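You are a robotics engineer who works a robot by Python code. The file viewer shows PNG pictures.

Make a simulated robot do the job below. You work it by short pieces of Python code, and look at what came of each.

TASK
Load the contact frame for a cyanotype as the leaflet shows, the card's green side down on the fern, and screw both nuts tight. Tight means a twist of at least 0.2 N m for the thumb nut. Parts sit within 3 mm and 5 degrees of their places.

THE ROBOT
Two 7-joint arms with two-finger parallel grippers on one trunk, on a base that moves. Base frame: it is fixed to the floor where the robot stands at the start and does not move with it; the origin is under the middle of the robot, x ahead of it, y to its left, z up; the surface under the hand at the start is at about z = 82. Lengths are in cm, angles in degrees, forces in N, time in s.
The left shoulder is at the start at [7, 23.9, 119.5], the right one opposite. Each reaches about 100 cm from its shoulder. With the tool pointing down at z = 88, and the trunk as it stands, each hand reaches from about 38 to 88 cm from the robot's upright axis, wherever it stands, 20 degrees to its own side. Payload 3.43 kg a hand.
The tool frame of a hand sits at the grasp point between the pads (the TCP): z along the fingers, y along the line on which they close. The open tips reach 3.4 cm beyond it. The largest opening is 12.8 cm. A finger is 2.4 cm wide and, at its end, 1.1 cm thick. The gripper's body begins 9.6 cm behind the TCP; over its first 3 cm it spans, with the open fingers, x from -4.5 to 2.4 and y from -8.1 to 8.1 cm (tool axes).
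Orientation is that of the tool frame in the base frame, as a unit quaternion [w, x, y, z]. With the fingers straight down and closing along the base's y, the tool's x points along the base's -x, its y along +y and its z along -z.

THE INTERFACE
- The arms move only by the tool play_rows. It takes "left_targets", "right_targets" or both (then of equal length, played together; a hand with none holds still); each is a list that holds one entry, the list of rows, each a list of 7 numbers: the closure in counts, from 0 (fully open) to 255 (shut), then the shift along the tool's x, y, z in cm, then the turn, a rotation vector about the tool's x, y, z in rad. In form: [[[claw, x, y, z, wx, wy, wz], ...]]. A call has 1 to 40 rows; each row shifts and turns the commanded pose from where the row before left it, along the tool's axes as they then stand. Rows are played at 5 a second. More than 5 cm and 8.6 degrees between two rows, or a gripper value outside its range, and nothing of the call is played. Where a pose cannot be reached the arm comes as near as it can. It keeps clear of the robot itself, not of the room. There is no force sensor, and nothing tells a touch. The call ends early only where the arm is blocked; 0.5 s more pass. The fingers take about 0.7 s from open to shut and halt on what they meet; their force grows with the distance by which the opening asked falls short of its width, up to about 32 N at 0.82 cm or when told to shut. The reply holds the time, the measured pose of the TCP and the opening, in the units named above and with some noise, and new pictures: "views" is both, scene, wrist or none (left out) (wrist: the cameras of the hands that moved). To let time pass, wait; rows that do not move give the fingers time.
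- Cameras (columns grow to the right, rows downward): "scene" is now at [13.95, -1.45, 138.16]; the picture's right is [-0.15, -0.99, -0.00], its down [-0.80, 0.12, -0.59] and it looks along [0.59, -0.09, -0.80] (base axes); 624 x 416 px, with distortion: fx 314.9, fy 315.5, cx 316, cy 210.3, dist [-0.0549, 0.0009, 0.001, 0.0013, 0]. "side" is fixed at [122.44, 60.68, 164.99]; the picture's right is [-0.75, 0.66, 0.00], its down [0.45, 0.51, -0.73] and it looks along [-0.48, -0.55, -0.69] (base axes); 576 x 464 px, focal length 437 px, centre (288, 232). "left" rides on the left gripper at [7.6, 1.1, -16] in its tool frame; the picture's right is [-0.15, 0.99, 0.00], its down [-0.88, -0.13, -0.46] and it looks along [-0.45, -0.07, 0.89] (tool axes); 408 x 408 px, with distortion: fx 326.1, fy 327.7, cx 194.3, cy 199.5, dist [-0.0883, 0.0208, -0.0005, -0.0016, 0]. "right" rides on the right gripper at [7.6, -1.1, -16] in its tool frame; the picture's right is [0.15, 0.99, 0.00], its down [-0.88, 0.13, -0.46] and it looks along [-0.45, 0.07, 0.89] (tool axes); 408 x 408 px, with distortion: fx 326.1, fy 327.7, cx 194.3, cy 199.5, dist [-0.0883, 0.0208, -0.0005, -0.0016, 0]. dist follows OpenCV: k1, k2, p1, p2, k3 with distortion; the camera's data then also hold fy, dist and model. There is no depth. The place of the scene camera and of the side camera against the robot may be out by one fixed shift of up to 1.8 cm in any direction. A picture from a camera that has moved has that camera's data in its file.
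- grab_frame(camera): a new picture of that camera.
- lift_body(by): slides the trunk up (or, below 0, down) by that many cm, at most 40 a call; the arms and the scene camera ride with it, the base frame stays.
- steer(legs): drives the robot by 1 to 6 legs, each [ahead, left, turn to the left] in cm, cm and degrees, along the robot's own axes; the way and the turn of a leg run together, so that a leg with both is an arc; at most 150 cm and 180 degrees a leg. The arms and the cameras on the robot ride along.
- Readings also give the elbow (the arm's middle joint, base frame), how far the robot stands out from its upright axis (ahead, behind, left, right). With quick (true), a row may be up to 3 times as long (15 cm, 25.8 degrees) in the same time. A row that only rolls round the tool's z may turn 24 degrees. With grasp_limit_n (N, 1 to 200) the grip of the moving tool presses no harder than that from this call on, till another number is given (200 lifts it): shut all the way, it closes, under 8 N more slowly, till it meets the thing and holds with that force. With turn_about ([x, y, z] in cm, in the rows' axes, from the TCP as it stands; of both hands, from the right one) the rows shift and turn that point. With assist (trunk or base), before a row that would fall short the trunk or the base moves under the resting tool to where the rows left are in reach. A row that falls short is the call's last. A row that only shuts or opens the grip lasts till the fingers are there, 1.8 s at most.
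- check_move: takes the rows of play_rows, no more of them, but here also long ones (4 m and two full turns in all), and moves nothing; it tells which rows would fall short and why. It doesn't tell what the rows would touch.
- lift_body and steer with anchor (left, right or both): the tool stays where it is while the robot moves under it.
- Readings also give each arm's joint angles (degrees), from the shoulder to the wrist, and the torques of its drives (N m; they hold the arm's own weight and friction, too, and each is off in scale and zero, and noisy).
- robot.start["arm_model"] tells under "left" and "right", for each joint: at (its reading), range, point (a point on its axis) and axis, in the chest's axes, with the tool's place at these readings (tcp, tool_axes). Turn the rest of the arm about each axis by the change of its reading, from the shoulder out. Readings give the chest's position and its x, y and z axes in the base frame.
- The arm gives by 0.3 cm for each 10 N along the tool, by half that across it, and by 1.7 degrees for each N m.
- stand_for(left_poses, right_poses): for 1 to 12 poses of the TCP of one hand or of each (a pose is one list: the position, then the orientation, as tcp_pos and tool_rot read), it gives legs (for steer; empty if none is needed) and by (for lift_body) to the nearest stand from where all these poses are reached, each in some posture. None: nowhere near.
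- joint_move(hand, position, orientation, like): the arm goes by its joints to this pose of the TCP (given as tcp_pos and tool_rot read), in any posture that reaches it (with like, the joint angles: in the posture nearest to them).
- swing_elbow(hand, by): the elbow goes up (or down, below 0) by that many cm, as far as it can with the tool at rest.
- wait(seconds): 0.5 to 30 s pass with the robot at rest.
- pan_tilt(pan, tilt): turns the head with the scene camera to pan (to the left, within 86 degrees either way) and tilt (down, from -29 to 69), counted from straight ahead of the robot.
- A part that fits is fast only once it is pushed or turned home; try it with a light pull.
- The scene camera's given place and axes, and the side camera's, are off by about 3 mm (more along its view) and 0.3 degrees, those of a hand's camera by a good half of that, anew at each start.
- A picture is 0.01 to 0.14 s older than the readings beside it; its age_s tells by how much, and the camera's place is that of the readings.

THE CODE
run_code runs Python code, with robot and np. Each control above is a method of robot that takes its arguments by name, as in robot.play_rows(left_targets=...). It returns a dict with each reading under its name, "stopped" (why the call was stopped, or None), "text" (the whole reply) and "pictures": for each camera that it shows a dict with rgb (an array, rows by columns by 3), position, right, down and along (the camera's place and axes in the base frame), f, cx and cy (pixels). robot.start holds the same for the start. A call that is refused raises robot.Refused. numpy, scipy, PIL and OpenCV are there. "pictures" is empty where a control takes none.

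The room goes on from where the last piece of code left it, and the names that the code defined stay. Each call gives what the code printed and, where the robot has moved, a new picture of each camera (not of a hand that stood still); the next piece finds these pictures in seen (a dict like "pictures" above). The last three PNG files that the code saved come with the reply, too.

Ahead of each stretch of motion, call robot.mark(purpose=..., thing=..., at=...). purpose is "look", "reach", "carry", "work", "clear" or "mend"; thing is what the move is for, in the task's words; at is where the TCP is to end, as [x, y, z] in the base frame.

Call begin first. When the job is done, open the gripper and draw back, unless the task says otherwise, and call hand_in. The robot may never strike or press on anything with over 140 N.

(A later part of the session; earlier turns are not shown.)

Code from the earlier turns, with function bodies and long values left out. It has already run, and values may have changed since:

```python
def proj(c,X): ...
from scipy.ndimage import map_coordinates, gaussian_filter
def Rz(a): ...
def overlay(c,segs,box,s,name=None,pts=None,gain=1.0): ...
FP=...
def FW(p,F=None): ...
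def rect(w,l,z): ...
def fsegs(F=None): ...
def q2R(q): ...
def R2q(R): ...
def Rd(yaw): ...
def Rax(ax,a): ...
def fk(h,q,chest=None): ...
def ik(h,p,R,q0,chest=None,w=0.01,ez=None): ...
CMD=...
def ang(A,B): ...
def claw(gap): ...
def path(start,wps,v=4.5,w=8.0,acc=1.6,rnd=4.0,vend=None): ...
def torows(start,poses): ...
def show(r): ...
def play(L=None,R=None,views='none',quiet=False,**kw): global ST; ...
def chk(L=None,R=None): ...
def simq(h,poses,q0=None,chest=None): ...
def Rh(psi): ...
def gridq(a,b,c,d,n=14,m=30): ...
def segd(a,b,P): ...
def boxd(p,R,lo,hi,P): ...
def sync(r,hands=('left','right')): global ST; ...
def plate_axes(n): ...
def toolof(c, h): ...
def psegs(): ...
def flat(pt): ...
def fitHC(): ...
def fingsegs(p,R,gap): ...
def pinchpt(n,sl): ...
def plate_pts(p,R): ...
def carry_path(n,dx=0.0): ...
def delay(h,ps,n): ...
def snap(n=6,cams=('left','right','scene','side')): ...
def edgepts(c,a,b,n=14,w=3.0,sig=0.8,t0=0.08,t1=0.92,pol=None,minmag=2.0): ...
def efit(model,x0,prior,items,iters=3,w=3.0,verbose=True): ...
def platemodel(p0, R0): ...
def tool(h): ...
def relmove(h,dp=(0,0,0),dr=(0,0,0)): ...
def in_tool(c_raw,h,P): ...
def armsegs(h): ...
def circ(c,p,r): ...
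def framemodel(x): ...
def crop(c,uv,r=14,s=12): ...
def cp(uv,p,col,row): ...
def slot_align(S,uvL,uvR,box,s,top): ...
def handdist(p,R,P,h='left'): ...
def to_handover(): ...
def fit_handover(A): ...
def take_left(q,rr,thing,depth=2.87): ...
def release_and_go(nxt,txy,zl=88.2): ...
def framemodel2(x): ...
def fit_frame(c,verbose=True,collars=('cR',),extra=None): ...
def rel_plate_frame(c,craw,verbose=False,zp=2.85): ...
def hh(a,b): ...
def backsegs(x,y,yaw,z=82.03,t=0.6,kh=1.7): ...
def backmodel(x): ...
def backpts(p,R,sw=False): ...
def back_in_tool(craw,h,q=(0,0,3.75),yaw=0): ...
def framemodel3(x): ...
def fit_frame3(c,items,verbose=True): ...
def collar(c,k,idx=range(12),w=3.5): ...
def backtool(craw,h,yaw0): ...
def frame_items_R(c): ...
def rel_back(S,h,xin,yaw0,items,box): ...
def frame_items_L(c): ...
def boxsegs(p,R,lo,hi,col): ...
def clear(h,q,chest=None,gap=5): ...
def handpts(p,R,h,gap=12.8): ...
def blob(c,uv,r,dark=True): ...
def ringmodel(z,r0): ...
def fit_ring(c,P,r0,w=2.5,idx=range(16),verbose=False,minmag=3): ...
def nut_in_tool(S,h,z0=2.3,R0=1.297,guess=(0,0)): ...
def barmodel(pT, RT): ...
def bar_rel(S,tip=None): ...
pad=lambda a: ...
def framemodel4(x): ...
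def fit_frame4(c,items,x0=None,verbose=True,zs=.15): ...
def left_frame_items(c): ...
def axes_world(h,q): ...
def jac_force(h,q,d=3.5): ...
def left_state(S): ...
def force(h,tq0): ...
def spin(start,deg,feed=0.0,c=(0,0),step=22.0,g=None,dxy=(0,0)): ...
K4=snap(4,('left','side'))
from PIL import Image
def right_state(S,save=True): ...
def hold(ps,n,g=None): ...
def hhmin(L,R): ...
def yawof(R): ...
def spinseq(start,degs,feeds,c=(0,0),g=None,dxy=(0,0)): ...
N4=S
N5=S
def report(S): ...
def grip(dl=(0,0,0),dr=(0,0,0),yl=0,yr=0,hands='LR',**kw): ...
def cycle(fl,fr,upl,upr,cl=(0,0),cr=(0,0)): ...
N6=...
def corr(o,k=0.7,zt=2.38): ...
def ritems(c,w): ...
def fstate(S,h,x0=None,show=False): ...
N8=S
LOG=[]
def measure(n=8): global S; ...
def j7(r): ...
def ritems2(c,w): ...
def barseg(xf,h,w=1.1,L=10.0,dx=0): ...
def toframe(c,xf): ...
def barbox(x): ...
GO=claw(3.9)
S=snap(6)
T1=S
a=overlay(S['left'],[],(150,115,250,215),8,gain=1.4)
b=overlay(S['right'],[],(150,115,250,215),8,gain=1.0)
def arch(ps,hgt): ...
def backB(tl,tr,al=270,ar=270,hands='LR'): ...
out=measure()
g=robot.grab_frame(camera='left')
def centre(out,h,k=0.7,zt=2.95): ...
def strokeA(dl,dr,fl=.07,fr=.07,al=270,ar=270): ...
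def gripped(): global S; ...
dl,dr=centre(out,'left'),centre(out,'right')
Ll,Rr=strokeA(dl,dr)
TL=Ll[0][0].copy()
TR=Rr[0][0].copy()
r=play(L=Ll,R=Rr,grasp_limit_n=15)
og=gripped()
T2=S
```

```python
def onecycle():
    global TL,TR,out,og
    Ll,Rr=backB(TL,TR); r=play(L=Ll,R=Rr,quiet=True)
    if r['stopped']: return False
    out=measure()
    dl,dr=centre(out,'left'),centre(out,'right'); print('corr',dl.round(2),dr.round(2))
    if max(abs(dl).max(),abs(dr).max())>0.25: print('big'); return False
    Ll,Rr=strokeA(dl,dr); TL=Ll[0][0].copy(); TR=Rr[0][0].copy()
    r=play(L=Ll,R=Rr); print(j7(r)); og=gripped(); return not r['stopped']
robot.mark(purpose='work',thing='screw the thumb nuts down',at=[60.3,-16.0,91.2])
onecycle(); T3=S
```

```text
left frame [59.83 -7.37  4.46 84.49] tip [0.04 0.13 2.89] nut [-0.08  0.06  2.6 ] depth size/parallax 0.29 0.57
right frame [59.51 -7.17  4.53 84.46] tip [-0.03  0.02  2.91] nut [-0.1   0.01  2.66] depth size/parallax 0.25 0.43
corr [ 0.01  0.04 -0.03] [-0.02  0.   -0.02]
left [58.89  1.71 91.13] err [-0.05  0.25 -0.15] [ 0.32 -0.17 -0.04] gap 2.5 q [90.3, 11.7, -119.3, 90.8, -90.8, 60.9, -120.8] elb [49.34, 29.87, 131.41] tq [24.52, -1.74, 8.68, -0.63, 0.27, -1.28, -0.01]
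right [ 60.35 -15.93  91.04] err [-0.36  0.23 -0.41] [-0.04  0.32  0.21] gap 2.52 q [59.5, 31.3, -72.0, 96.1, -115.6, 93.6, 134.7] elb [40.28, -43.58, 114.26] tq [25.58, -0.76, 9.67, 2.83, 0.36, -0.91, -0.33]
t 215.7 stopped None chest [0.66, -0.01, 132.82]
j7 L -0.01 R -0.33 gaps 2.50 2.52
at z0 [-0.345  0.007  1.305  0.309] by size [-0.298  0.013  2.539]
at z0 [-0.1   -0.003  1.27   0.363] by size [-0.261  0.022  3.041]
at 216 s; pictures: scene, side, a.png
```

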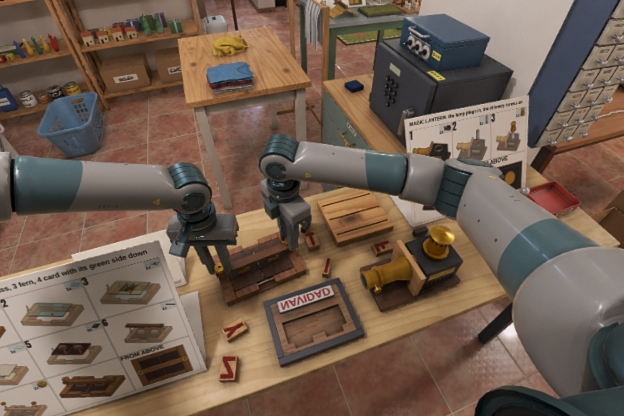

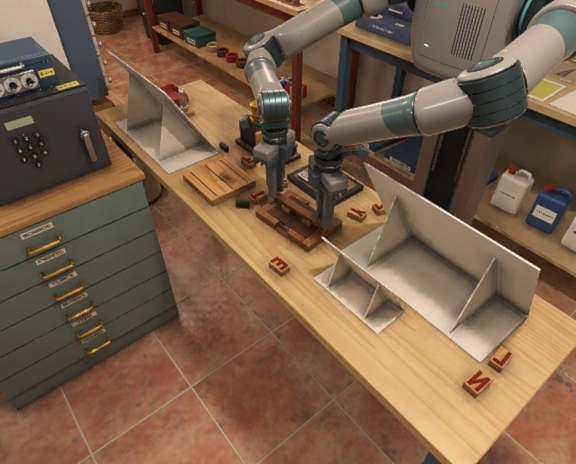

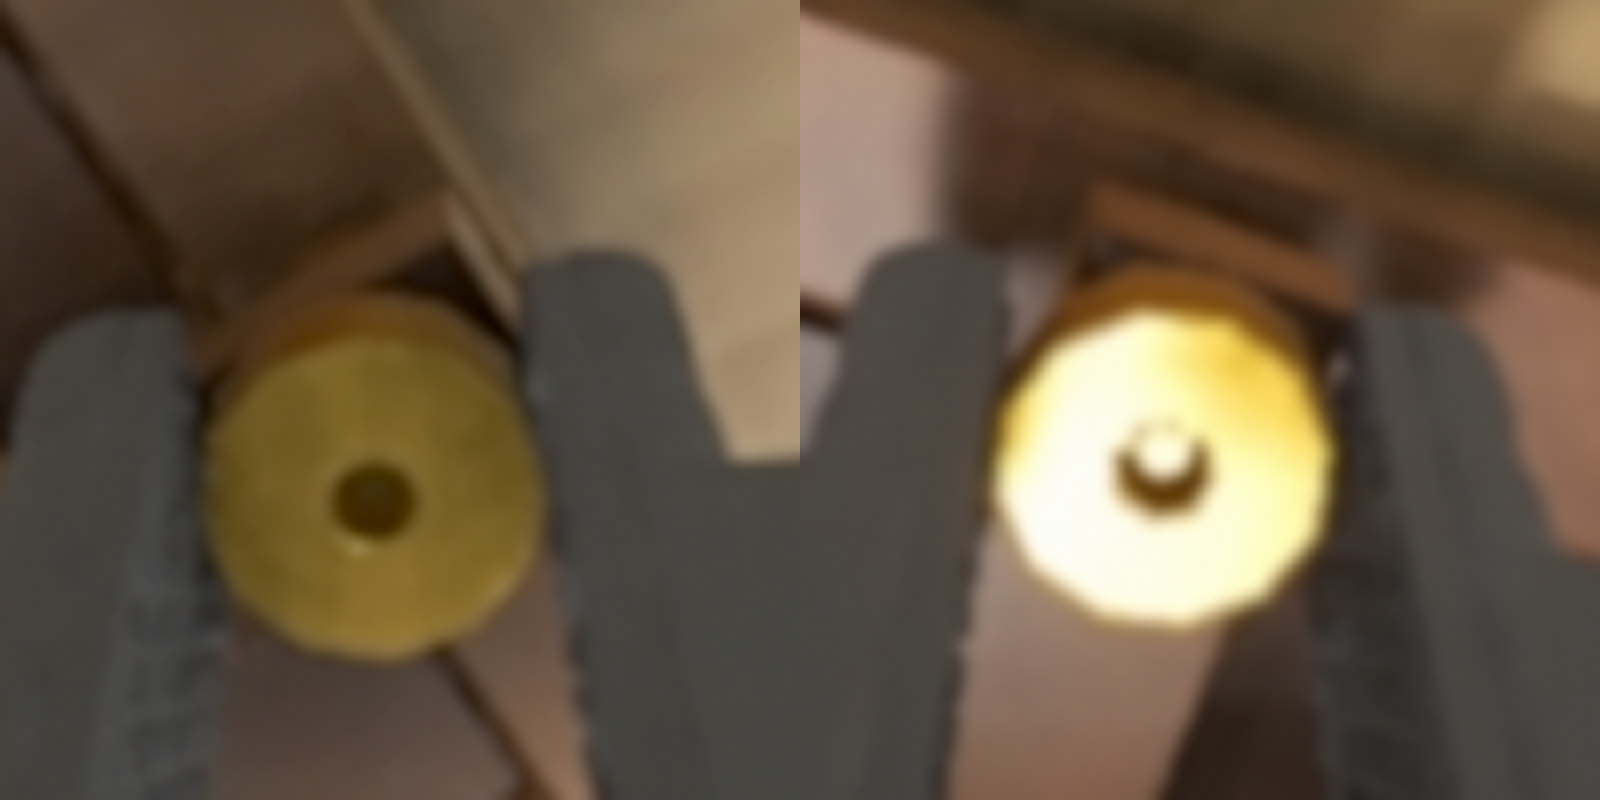

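```python
def phase(S,h,z0=2.65,guess=(-0.1,0),ret=False):
    import io,contextlib
    with contextlib.redirect_stdout(io.StringIO()): q,x=nut_in_tool(S,h,z0,guess=guess)
    c=S[h]; pT,RT=toolof(S[h+'_raw'],h)
    Fm=np.stack([gaussian_filter(c['rgb'][...,k].astype(float),0.5) for k in range(3)],-1)
    A=np.radians(np.arange(105,256,1.5)); rs=np.arange(1.1,1.5,0.005); rr=[]
    for a in A:
        P=pT+np.stack([x[0]+rs*np.cos(a),x[1]+rs*np.sin(a),z0+0*rs],1)@RT.T; uv=proj(c,P)
        pr=np.stack([map_coordinates(Fm[...,k],[uv[:,1],uv[:,0]],order=3,prefilter=True) for k in range(3)],1) if False else np.stack([map_coordinates(Fm[...,k],[uv[:,1],uv[:,0]],order=1) for k in range(3)],1)
        g=np.linalg.norm(gaussian_filter(np.gradient(pr,axis=0),(6,0),mode='nearest'),axis=1); w=np.maximum(g-0.6*g.max(),0)**2; rr.append((w*rs).sum()/w.sum())
    rr=np.array(rr); M=np.stack([np.cos(12*A),np.sin(12*A)]+[(A-np.pi)**k for k in range(5)],1)
    co=np.linalg.lstsq(M,rr,rcond=None)[0]; ph=np.degrees(np.arctan2(co[1],co[0]))/12  # tool angle of a corner
    yaw=yawof(RT); wph=(yaw-ph)%30
    return round(ph%30,1),round(wph,1),round(np.hypot(co[0],co[1]),3),round(yaw,1)
seq=[('N4',N4),('N5',N5),('N6',N6),('N8',N8),('N9b',LOG[1][0]),('T1',T1),('o',LOG[2][0]),('T2',T2),('o',LOG[3][0]),('T3',T3)]
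for nm,SS in seq: print(nm,'L (tool corner, world corner, amp, yaw)',phase(SS,'left'),'R',phase(SS,'right'))
```

```text
N4 L (tool corner, world corner, amp, yaw) (np.float64(20.4), np.float64(19.7), np.float64(0.017), np.float64(-109.9)) R (np.float64(29.9), np.float64(15.0), np.float64(0.02), np.float64(104.9))
N5 L (tool corner, world corner, amp, yaw) (np.float64(20.8), np.float64(19.2), np.float64(0.015), np.float64(-110.1)) R (np.float64(29.3), np.float64(16.1), np.float64(0.018), np.float64(15.4))
N6 L (tool corner, world corner, amp, yaw) (np.float64(8.2), np.float64(1.8), np.float64(0.016), np.float64(-110.0)) R (np.float64(6.4), np.float64(8.9), np.float64(0.016), np.float64(15.2))
N8 L (tool corner, world corner, amp, yaw) (np.float64(12.1), np.float64(27.8), np.float64(0.016), np.float64(-110.1)) R (np.float64(7.4), np.float64(7.8), np.float64(0.015), np.float64(15.2))
N9b L (tool corner, world corner, amp, yaw) (np.float64(19.3), np.float64(20.7), np.float64(0.018), np.float64(-110.0)) R (np.float64(14.4), np.float64(0.7), np.float64(0.015), np.float64(15.1))
T1 L (tool corner, world corner, amp, yaw) (np.float64(20.8), np.float64(18.9), np.float64(0.011), np.float64(-20.3)) R (np.float64(10.4), np.float64(4.8), np.float64(0.012), np.float64(105.2))
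o L (tool corner, world corner, amp, yaw) (np.float64(19.9), np.float64(20.1), np.float64(0.016), np.float64(-110.0)) R (np.float64(9.8), np.float64(5.3), np.float64(0.014), np.float64(15.1))
T2 L (tool corner, world corner, amp, yaw) (np.float64(28.2), np.float64(11.8), np.float64(0.015), np.float64(-20.0)) R (np.float64(25.3), np.float64(19.9), np.float64(0.019), np.float64(105.2))
o L (tool corner, world corner, amp, yaw) (np.float64(28.5), np.float64(11.8), np.float64(0.013), np.float64(-109.7)) R (np.float64(21.7), np.float64(23.3), np.float64(0.014), np.float64(14.9))
T3 L (tool corner, world corner, amp, yaw) (np.float64(1.7), np.float64(8.1), np.float64(0.013), np.float64(-20.1)) R (np.float64(14.5), np.float64(0.5), np.float64(0.012), np.float64(105.0))
at 216 s; pictures: none, as the robot has not moved
```

```python
c0=(og['right'][0],0)
Rr=hold(CMD['right'],1)+spinseq(CMD['right'],[-5,-11,-15],[0,0,0],c=c0)
robot.mark(purpose='work',thing='tighten the right thumb nut',at=[60.3,-16.0,91.1])
r=play(R=Rr,grasp_limit_n=25); print(j7(r))
og=gripped(); T4=S; print(phase(T3,'right'),phase(T4,'right'))
a=overlay(T3['right'],[],(160,135,230,205),11,gain=.8); b=overlay(T4['right'],[],(160,135,230,205),11,gain=.8)
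Image.fromarray(np.hstack([a,b])).save('a.png')
```

```text
left [58.89  1.7  91.13] err [-0.05  0.24 -0.15] [ 0.21 -0.15 -0.15] gap 2.5 q [90.2, 11.7, -119.3, 90.8, -90.7, 60.9, -120.9] elb [49.34, 29.87, 131.41] tq [24.19, -2.57, 9.56, -0.53, 0.19, -1.05, -0.1]
right [ 60.34 -15.89  91.05] err [-0.34  0.27 -0.4 ] [-0.08 -0.08  0.08] gap 2.4 q [58.0, 31.0, -69.7, 96.4, -117.0, 95.0, 149.2] elb [40.18, -43.54, 113.4] tq [24.39, 1.86, 9.21, 2.12, 0.09, -0.04, -0.3]
t 217.6 stopped None chest [0.69, 0.02, 132.82]
j7 L -0.10 R -0.30 gaps 2.50 2.40
at z0 [-0.341  0.005  1.306  0.307] by size [-0.285  0.012  2.519]
at z0 [-0.021 -0.01   1.274  0.375] by size [-0.155  0.011  2.978]
(np.float64(14.5), np.float64(0.5), np.float64(0.012), np.float64(105.0)) (np.float64(0.5), np.float64(29.5), np.float64(0.015), np.float64(90.0))
at 218 s; pictures: scene, right, side, a.png
```

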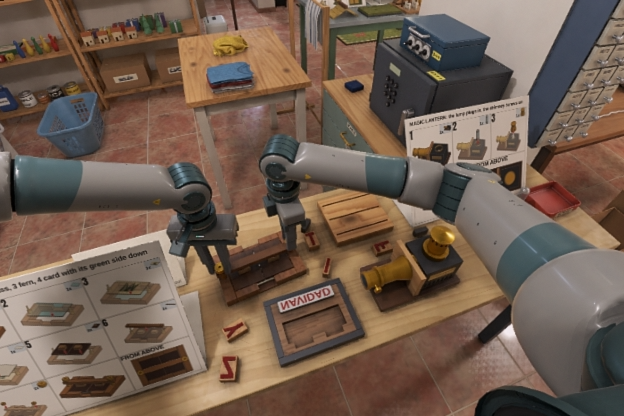

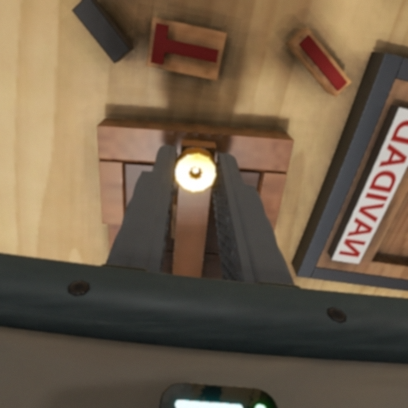

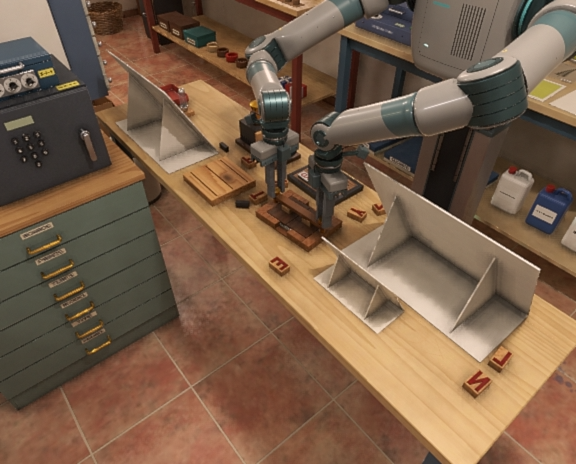

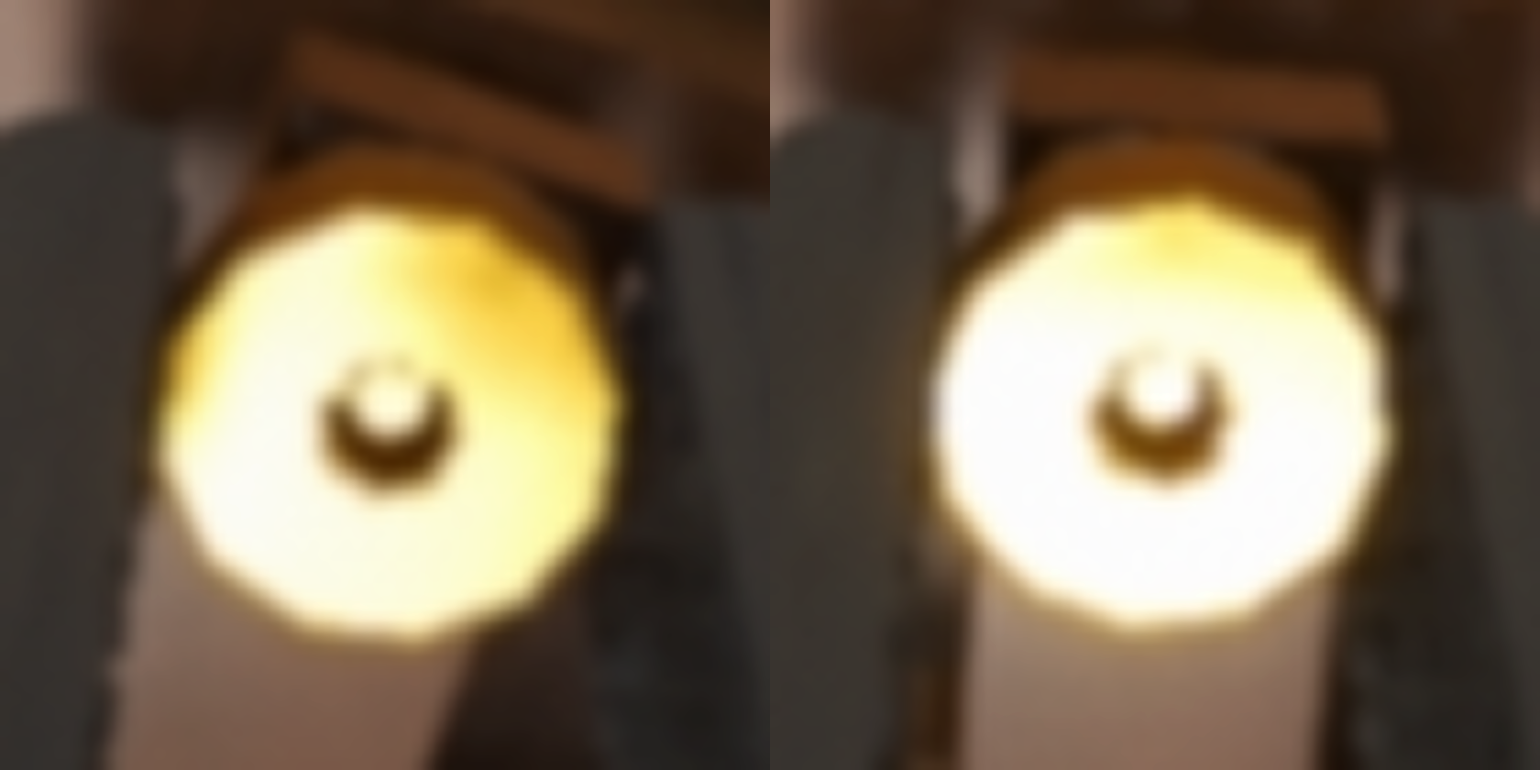

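```python
def rect(S,h,zt,half=2.6,res=0.0125,gain=1.3,ctr=None,guess=(-0.1,0),z0=2.65):
    """top view in tool axes, on the plane z_tool=zt, centred on the nut's ray"""
    import io,contextlib
    with contextlib.redirect_stdout(io.StringIO()): q,x=nut_in_tool(S,h,z0,guess=guess)
    c=S[h]; pT,RT=toolof(S[h+'_raw'],h)
    xs=np.arange(half+0.6,-1.6,-res); ys=np.arange(-2,2,res); X,Y=np.meshgrid(xs,ys,indexing='ij')
    P=pT+np.stack([X+x[0],Y+x[1],z0+0*X],-1).reshape(-1,3)@RT.T; uv=proj(c,P)
    im=np.stack([map_coordinates(c['rgb'][...,k].astype(float),[uv[:,1],uv[:,0]],order=3) for k in range(3)],-1).reshape(*X.shape,3)
    im=(255*(np.clip(im,0,255)/255)**(1/gain)).astype(np.uint8); im=np.ascontiguousarray(im)
    for v in (1.0,1.5,2.0,2.5): 
        r_=int((xs[0]-v)/res); im[r_,::6]=(0,255,255)
    return im
Image.fromarray(np.vstack([np.hstack([rect(s,'right',0) for s in (N4,T1,T2,T3,T4)]),np.hstack([rect(s,'right',0) for s in (N5,N6,N8,LOG[2][0],LOG[3][0])]),np.hstack([rect(s,'left',0,gain=1.6) for s in (N5,N6,N8,LOG[2][0],LOG[3][0])])])).save('a.png')
```

```text
at 218 s; pictures: a.png
```

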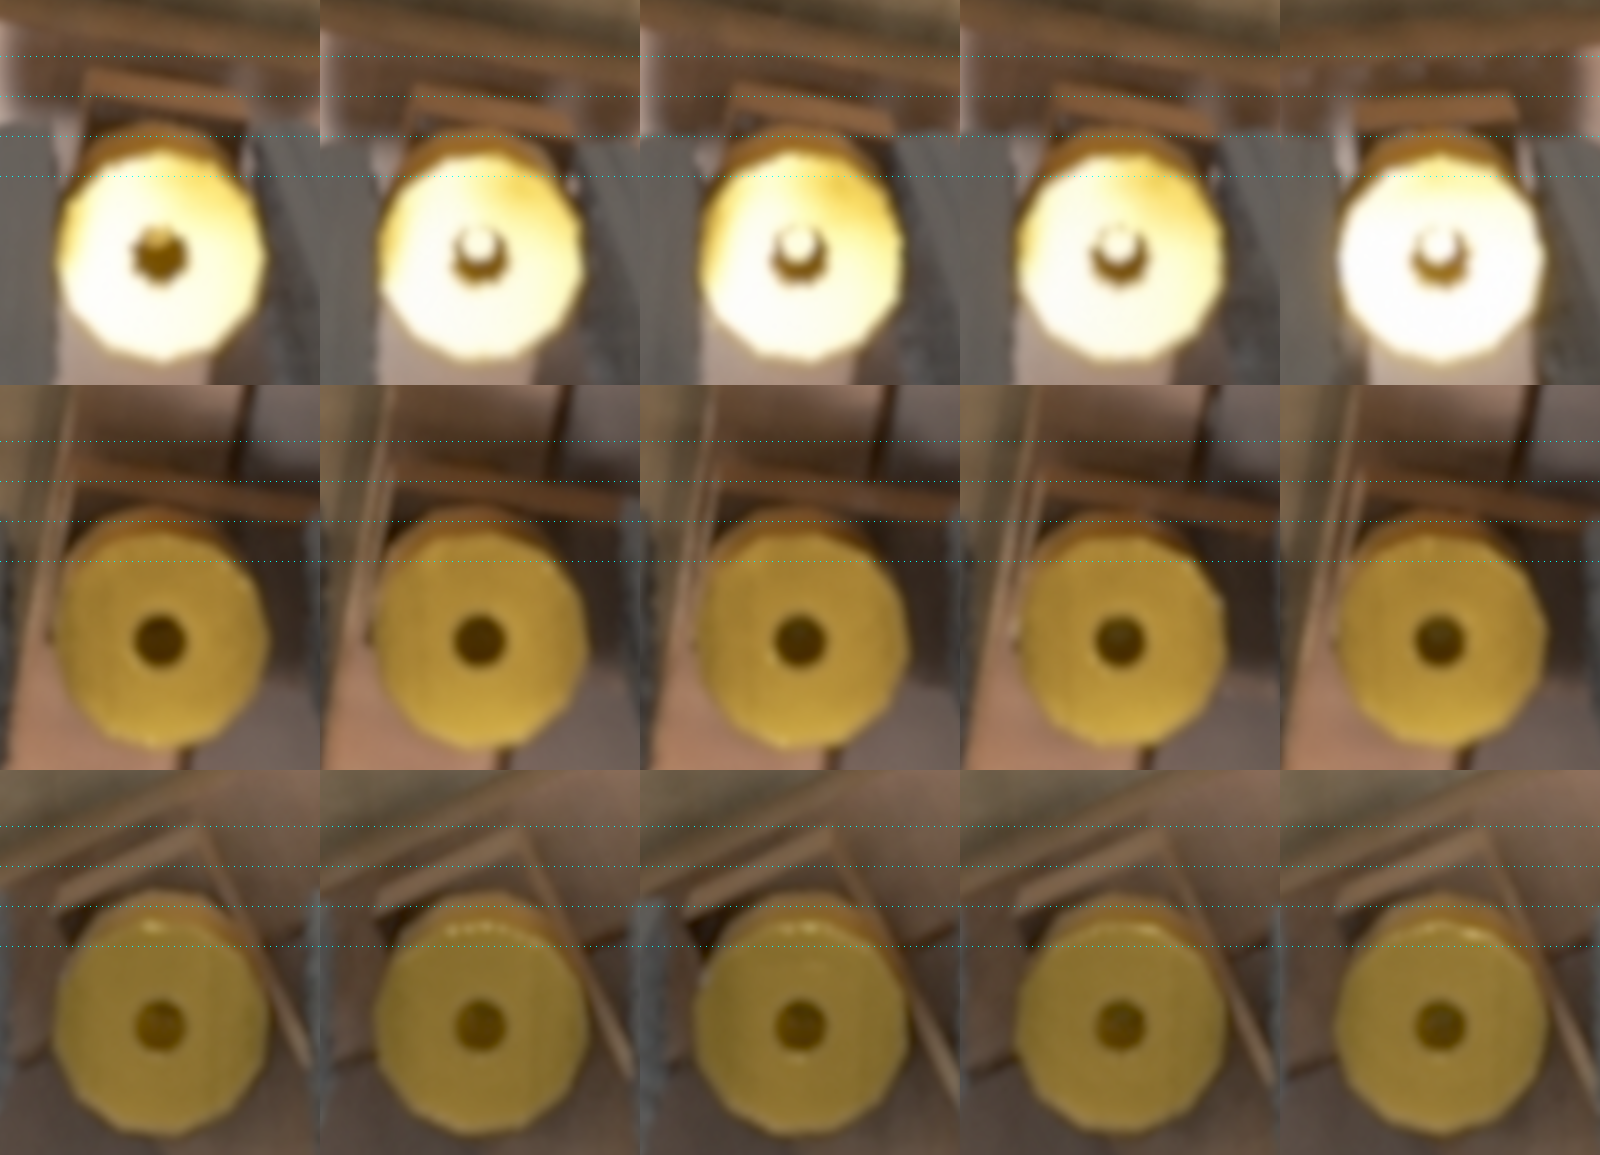

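```python
def rect2(S,h,z0=2.65,res=0.008,gain=1.8,guess=(-0.25,0)):
    import io,contextlib
    with contextlib.redirect_stdout(io.StringIO()): q,x=nut_in_tool(S,h,z0,guess=guess)
    c=S[h]; pT,RT=toolof(S[h+'_raw'],h)
    xs=np.arange(3.4,-1.6,-res); ys=np.arange(-1.8,1.8,res); X,Y=np.meshgrid(xs,ys,indexing='ij')
    P=pT+np.stack([X+x[0],Y+x[1],z0+0*X],-1).reshape(-1,3)@RT.T; uv=proj(c,P)
    im=np.stack([map_coordinates(c['rgb'][...,k].astype(float),[uv[:,1],uv[:,0]],order=3) for k in range(3)],-1).reshape(*X.shape,3)
    im=np.ascontiguousarray((255*(np.clip(im*1.5,0,255)/255)**(1/1.2)).astype(np.uint8))
    for v in (0,1.5,2.0,2.5): im[int((xs[0]-v)/res),::8]=(0,255,255)
    return im
Image.fromarray(np.hstack([rect2(s,'left') for s in (K4,T1,T2,T3)])).save('a.png')
# nut height from the frame: left camera at the strokes' ends
for nm,SS,x0 in(('K4',K4,[59.54,-7.01,5.2,84.46]),('T1',T1,[59.5,-7.05,5.0,84.46]),('T2',T2,[59.6,-7.1,4.5,84.46]),('T3',T3,[59.7,-7.1,4.5,84.46])):
    cc=SS['left']; x=np.array(x0)
    it=[(cc,'NL',dict(w=4,n=10)),(cc,'NR',dict(t0=.5,t1=.95,w=4,n=6)),(cc,'FL',dict(t0=.2,t1=.5,w=4,n=6)),(cc,'FL',dict(t0=.8,t1=.97,w=3,n=4)),(cc,'L',dict(t0=.03,t1=.4,w=4,n=6)),(cc,'nNL',dict(n=5,t0=.2,t1=.85,w=3)),(cc,'nNR',dict(n=5,t0=.2,t1=.85,w=3))]
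    for k in range(3): x=fit_frame4(cc,it,x[:4],verbose=False,zs=.08)
    F=dict(FP,x=x[0],y=x[1],yaw=x[2]); pT,RT=toolof(SS['left_raw'],'left'); t=(FW((0,8.92,x[3]+3.86),F)-pT)@RT
    q,xx=nut_in_tool(SS,'left',2.65,guess=(-0.2,0)); print(nm,x[:4].round(2),t.round(2),'parallax depth %.2f'%(t[2]-(2.65-(t[0]-xx[0])/0.407)))
overlay(cc,list(framemodel4(x).values()),(0,20,300,300),4,'b.png',gain=1.6)
Image.fromarray(np.hstack([overlay(s['left'],[],(0,255,60,310),9,gain=1.5) for s in (T1,T2,T3)])).save('c.png')
```

```text
at z0 [-0.124  0.006  1.259  0.311] by size [-0.357 -0.025  3.212]
K4 [59.54 -7.01  5.17 84.47] [ 0.   -0.04  3.31] parallax depth 0.97
at z0 [-0.416  0.012  1.288  0.303] by size [-0.469  0.005  2.773]
T1 [59.57 -7.37  3.57 84.57] [-0.37 -0.05  2.8 ] parallax depth 0.28
at z0 [-0.169  0.006  1.298  0.312] by size [-0.16   0.007  2.629]
T2 [59.55 -7.39  3.26 84.59] [-0.07 -0.05  2.69] parallax depth 0.28
at z0 [-0.345  0.008  1.304  0.309] by size [-0.302  0.014  2.55 ]
T3 [59.48 -6.99  3.81 84.69] [0.06 0.05 2.48] parallax depth 0.82
at 218 s; pictures: a.png, b.png, c.png
```

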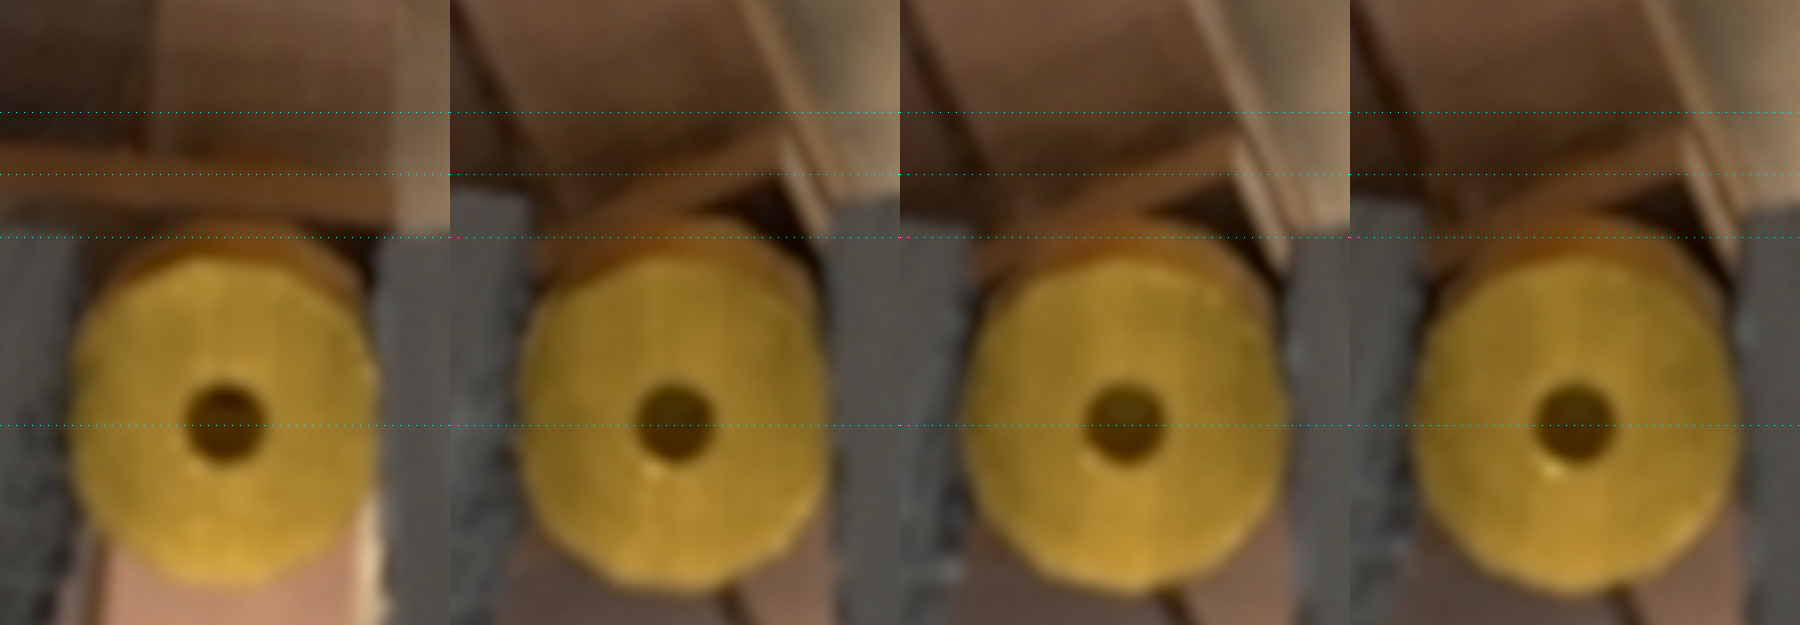

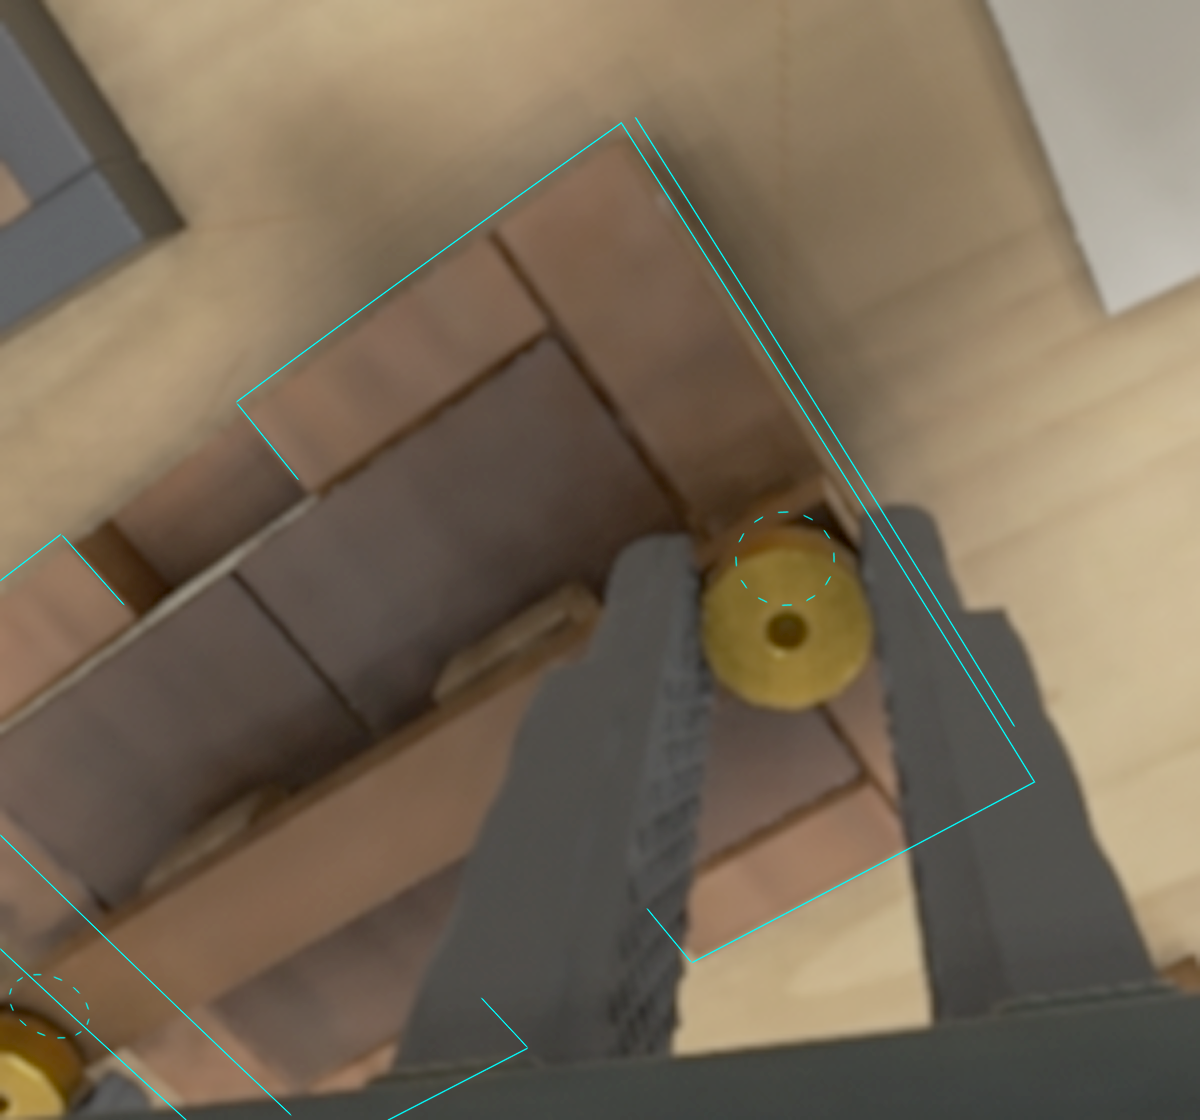

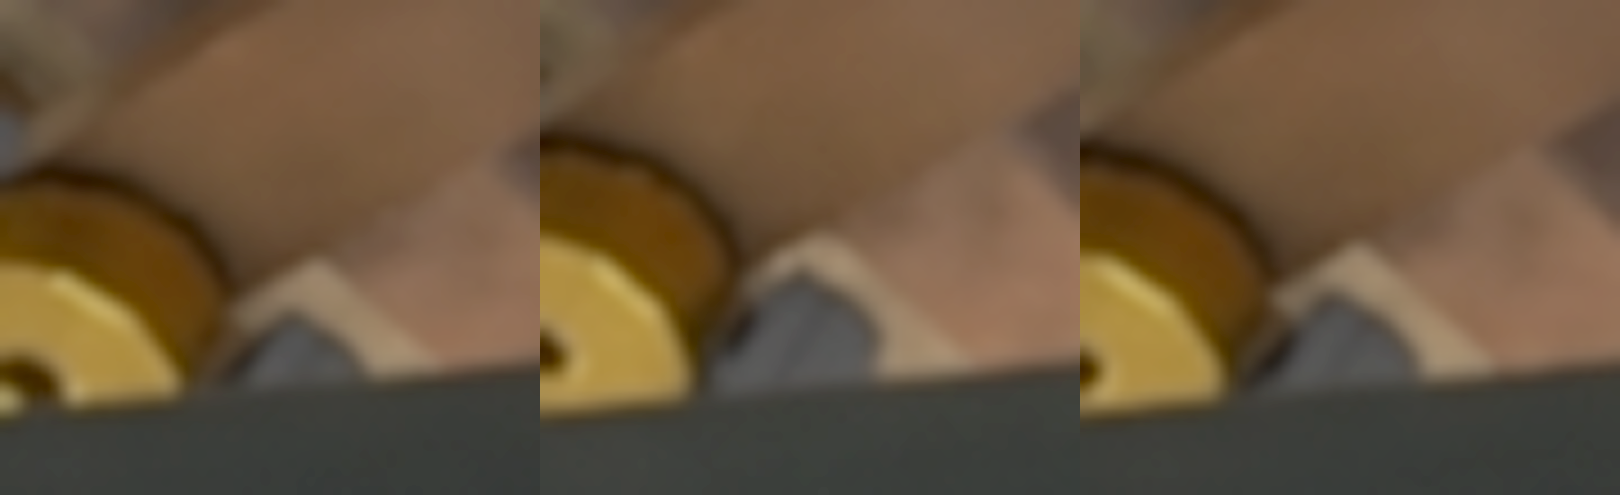

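```python
print(CMD['left'][0],CMD['right'][0])
dL=np.array([59.24,1.48,91.33])-CMD['left'][0]; dR=np.array([60.74,-16.08,91.47])-CMD['right'][0]
Ll=hold(CMD['left'],2,GO); Ll+=arch(spin(Ll[-1],70,-dL[2],step=20,dxy=dL[:2]),0.1)
Rr=hold(CMD['right'],2,GO); Rr+=arch(spin(Rr[-1],75,-dR[2],step=20,dxy=dR[:2]),0.1)
print(hhmin(Ll,Rr).min())
robot.mark(purpose='work',thing='tighten the thumb nuts',at=[60.3,-15.9,91.2])
r=play(L=Ll,R=Rr)
og=gripped(); U0=S
print(phase(S,'left'),phase(S,'right'))
```

```text
[58.93835104  1.46312654 91.27689762] [ 60.68334277 -16.16396772  91.45162132]
3.9
left [59.35  1.58 91.19] err [ 0.11  0.1  -0.14] [-0.16 -0.2  -0.1 ] gap 3.91 q [90.0, 12.0, -118.5, 90.3, -90.5, 61.3, -51.5] elb [49.71, 30.04, 131.14] tq [25.43, 0.04, 7.04, -1.8, 0.04, 0.1, -0.02]
right [ 60.42 -16.03  91.03] err [-0.32  0.05 -0.44] [-0.23  0.03  0.05] gap 3.9 q [64.2, 32.5, -79.0, 96.4, -112.0, 89.1, 77.0] elb [41.12, -44.09, 116.62] tq [25.65, -0.32, 9.77, 1.13, 0.13, -0.24, -0.28]
t 220.4 stopped None chest [0.59, -0.11, 132.76]
at z0 [-0.019  0.255  1.285  0.315] by size [-0.088  0.248  2.819]
at z0 [-0.14  -0.002  1.301  0.313] by size [-0.116 -0.005  2.592]
(np.float64(10.5), np.float64(9.5), np.float64(0.015), np.float64(50.0)) (np.float64(12.9), np.float64(2.1), np.float64(0.016), np.float64(165.0))
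at 220 s; pictures: scene, right, left, side, a.png
```

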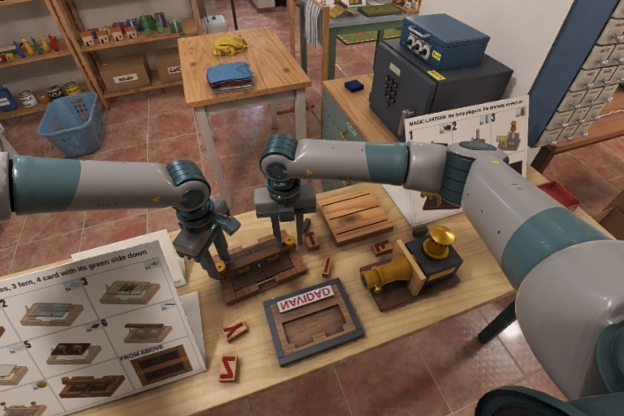

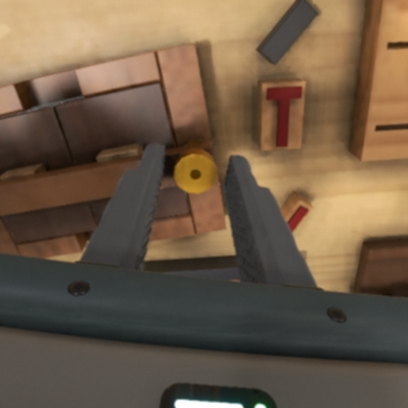

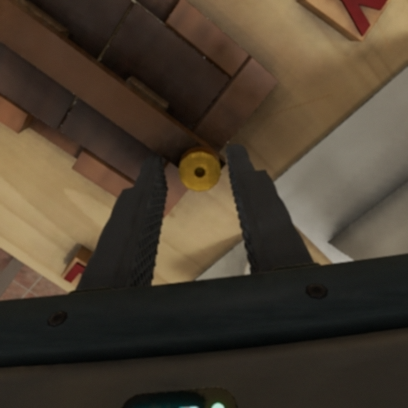

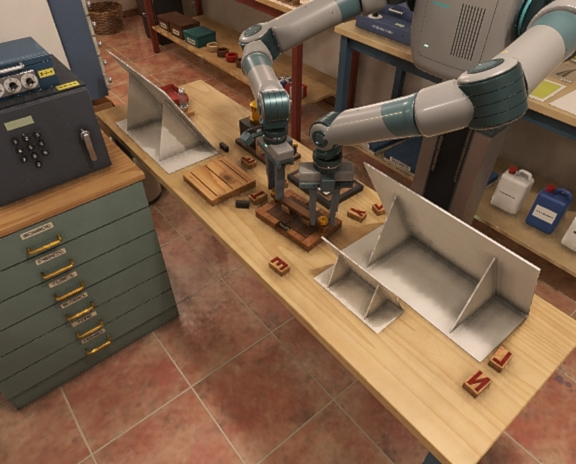

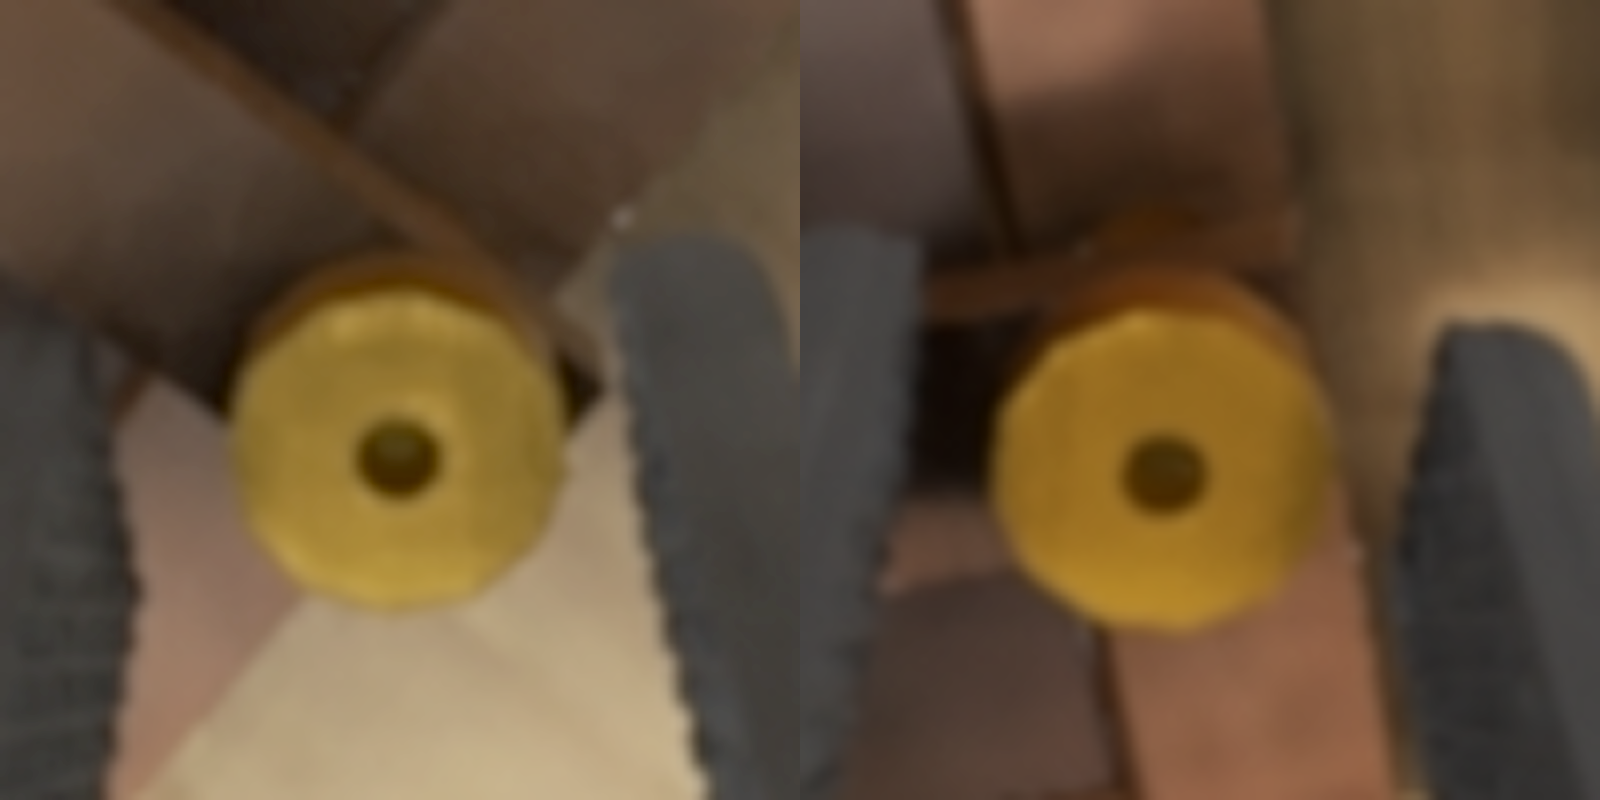

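```python
pl,Rl=relmove('left',(0.0,0.2,0.0)); pr_,Rr_=relmove('right',(-0.06,0,0))
Ll=[(pl,Rl,CMD['left'][2])]+[(pl,Rl,255)]*2; Rr=[(pr_,Rr_,CMD['right'][2])]+[(pr_,Rr_,255)]*2
Rr+=spinseq(Rr[-1],[-22],[0])
robot.mark(purpose='work',thing='tighten the right thumb nut',at=[60.3,-16.0,91.1])
r=play(L=Ll,R=Rr,grasp_limit_n=200); print(j7(r))
og=gripped(); U1=S
print(phase(S,'left'),phase(S,'right'))
```

```text
left [59.2   1.7  91.18] err [ 0.11  0.09 -0.15] [-0.06 -0.15 -0.1 ] gap 2.35 q [90.0, 12.2, -118.5, 90.6, -90.6, 61.3, -51.5] elb [49.55, 30.14, 131.32] tq [23.94, -0.4, 7.52, -0.56, 0.61, 0.14, 0.21]
right [ 60.46 -16.02  91.02] err [-0.22  0.04 -0.45] [-0.11  0.4   1.11] gap 2.41 q [62.4, 32.0, -76.3, 96.2, -113.3, 91.0, 97.1] elb [40.92, -43.95, 115.5] tq [24.92, -1.41, 10.23, 1.61, 0.38, -0.75, 0.07]
t 222.1 stopped None chest [0.63, -0.14, 132.76]
j7 L 0.21 R 0.07 gaps 2.35 2.41
at z0 [-0.076 -0.     1.296  0.32 ] by size [-0.08  -0.001  2.66 ]
at z0 [-0.13  -0.006  1.266  0.318] by size [-0.317  0.023  3.102]
(np.float64(28.1), np.float64(21.8), np.float64(0.008), np.float64(49.9)) (np.float64(1.2), np.float64(22.9), np.float64(0.003), np.float64(144.1))
at 222 s; pictures: scene, right, left, side, a.png
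```

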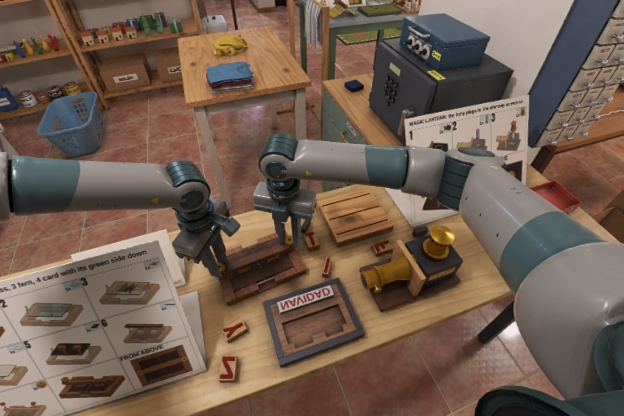

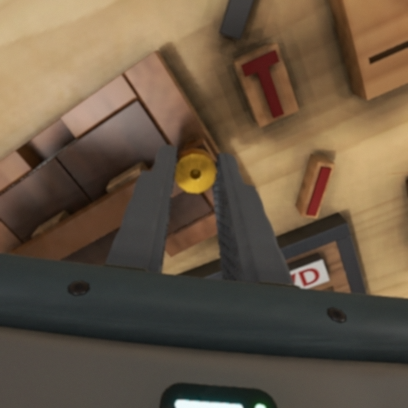

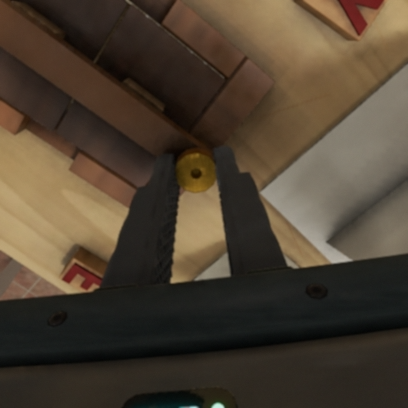

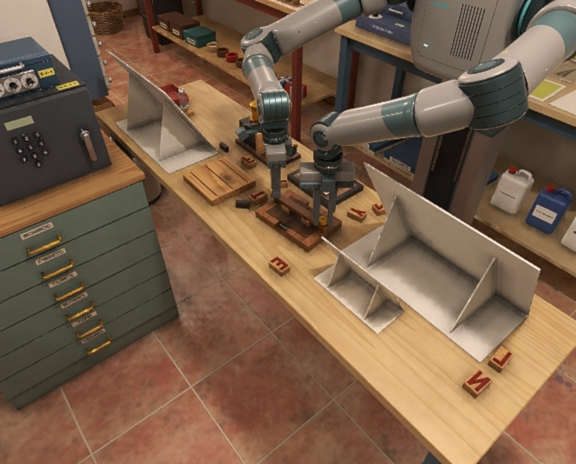

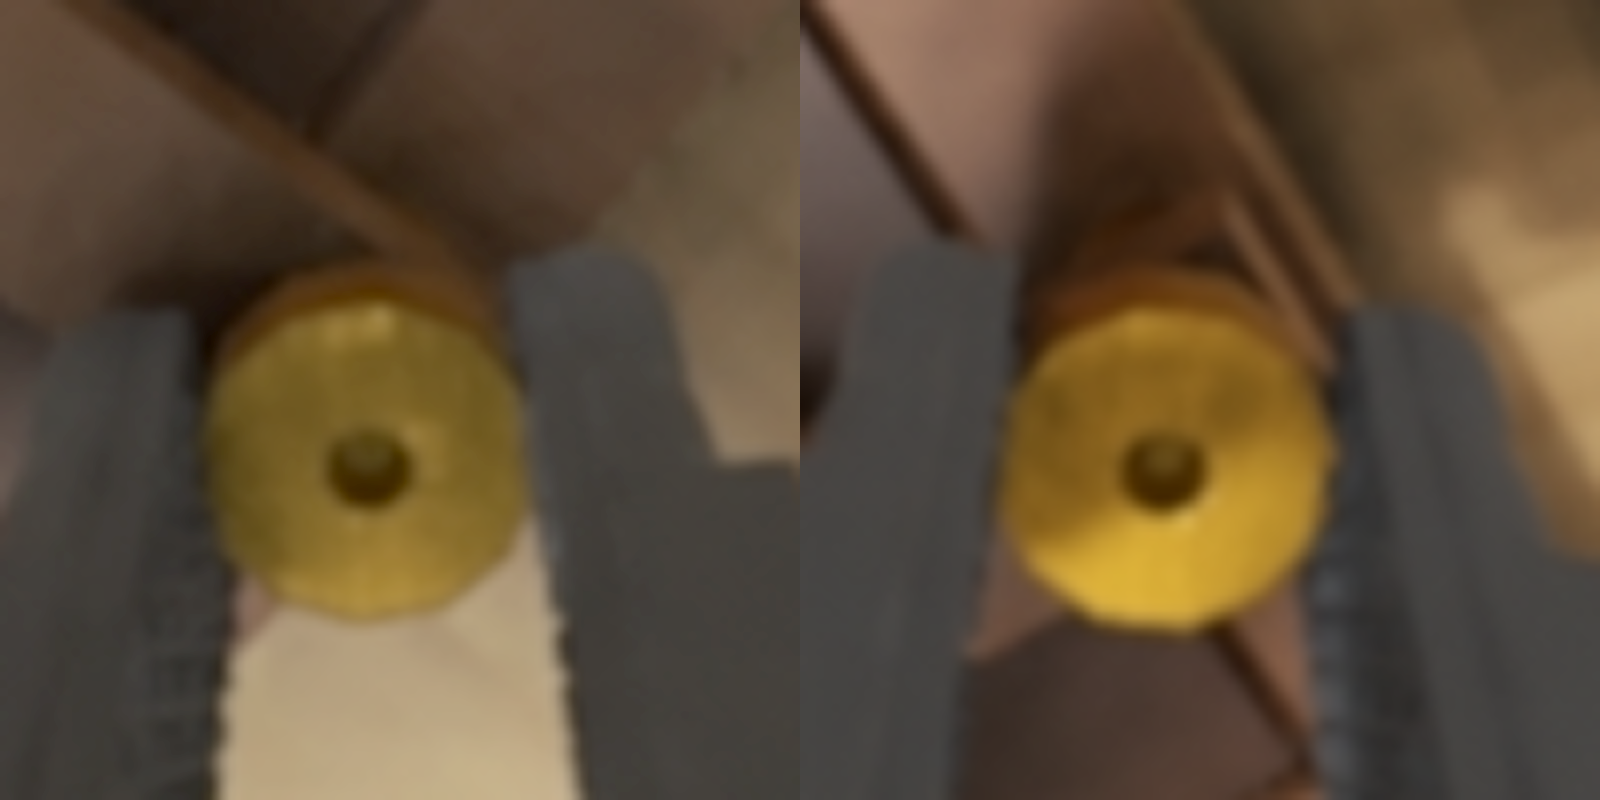

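```python
for i in range(3):
    r=robot.wait(seconds=0.5); ST=r; print(j7(r),'yaw L %.2f R %.2f'%(yawof(tool('left')[1])-yawof(CMD['left'][1]),yawof(tool('right')[1])-yawof(CMD['right'][1])))
a=np.hstack([rect2(s,'left',guess=g) for s,g in ((U0,(0,0.25)),(U1,(-0.08,0)))]); b=np.hstack([rect(s,'right',0,res=0.008,half=2.8,gain=1.0)[:625,:] for s in (U0,U1)])
Image.fromarray(np.hstack([a,b])).save('a.png')
```

```text
j7 L 0.23 R -0.12 gaps 2.36 2.41 yaw L -0.10 R 0.53
j7 L 0.11 R -0.16 gaps 2.36 2.41 yaw L -0.10 R 0.42
j7 L 0.09 R -0.21 gaps 2.36 2.41 yaw L -0.10 R 0.38
at 224 s; pictures: scene, side, a.png
```

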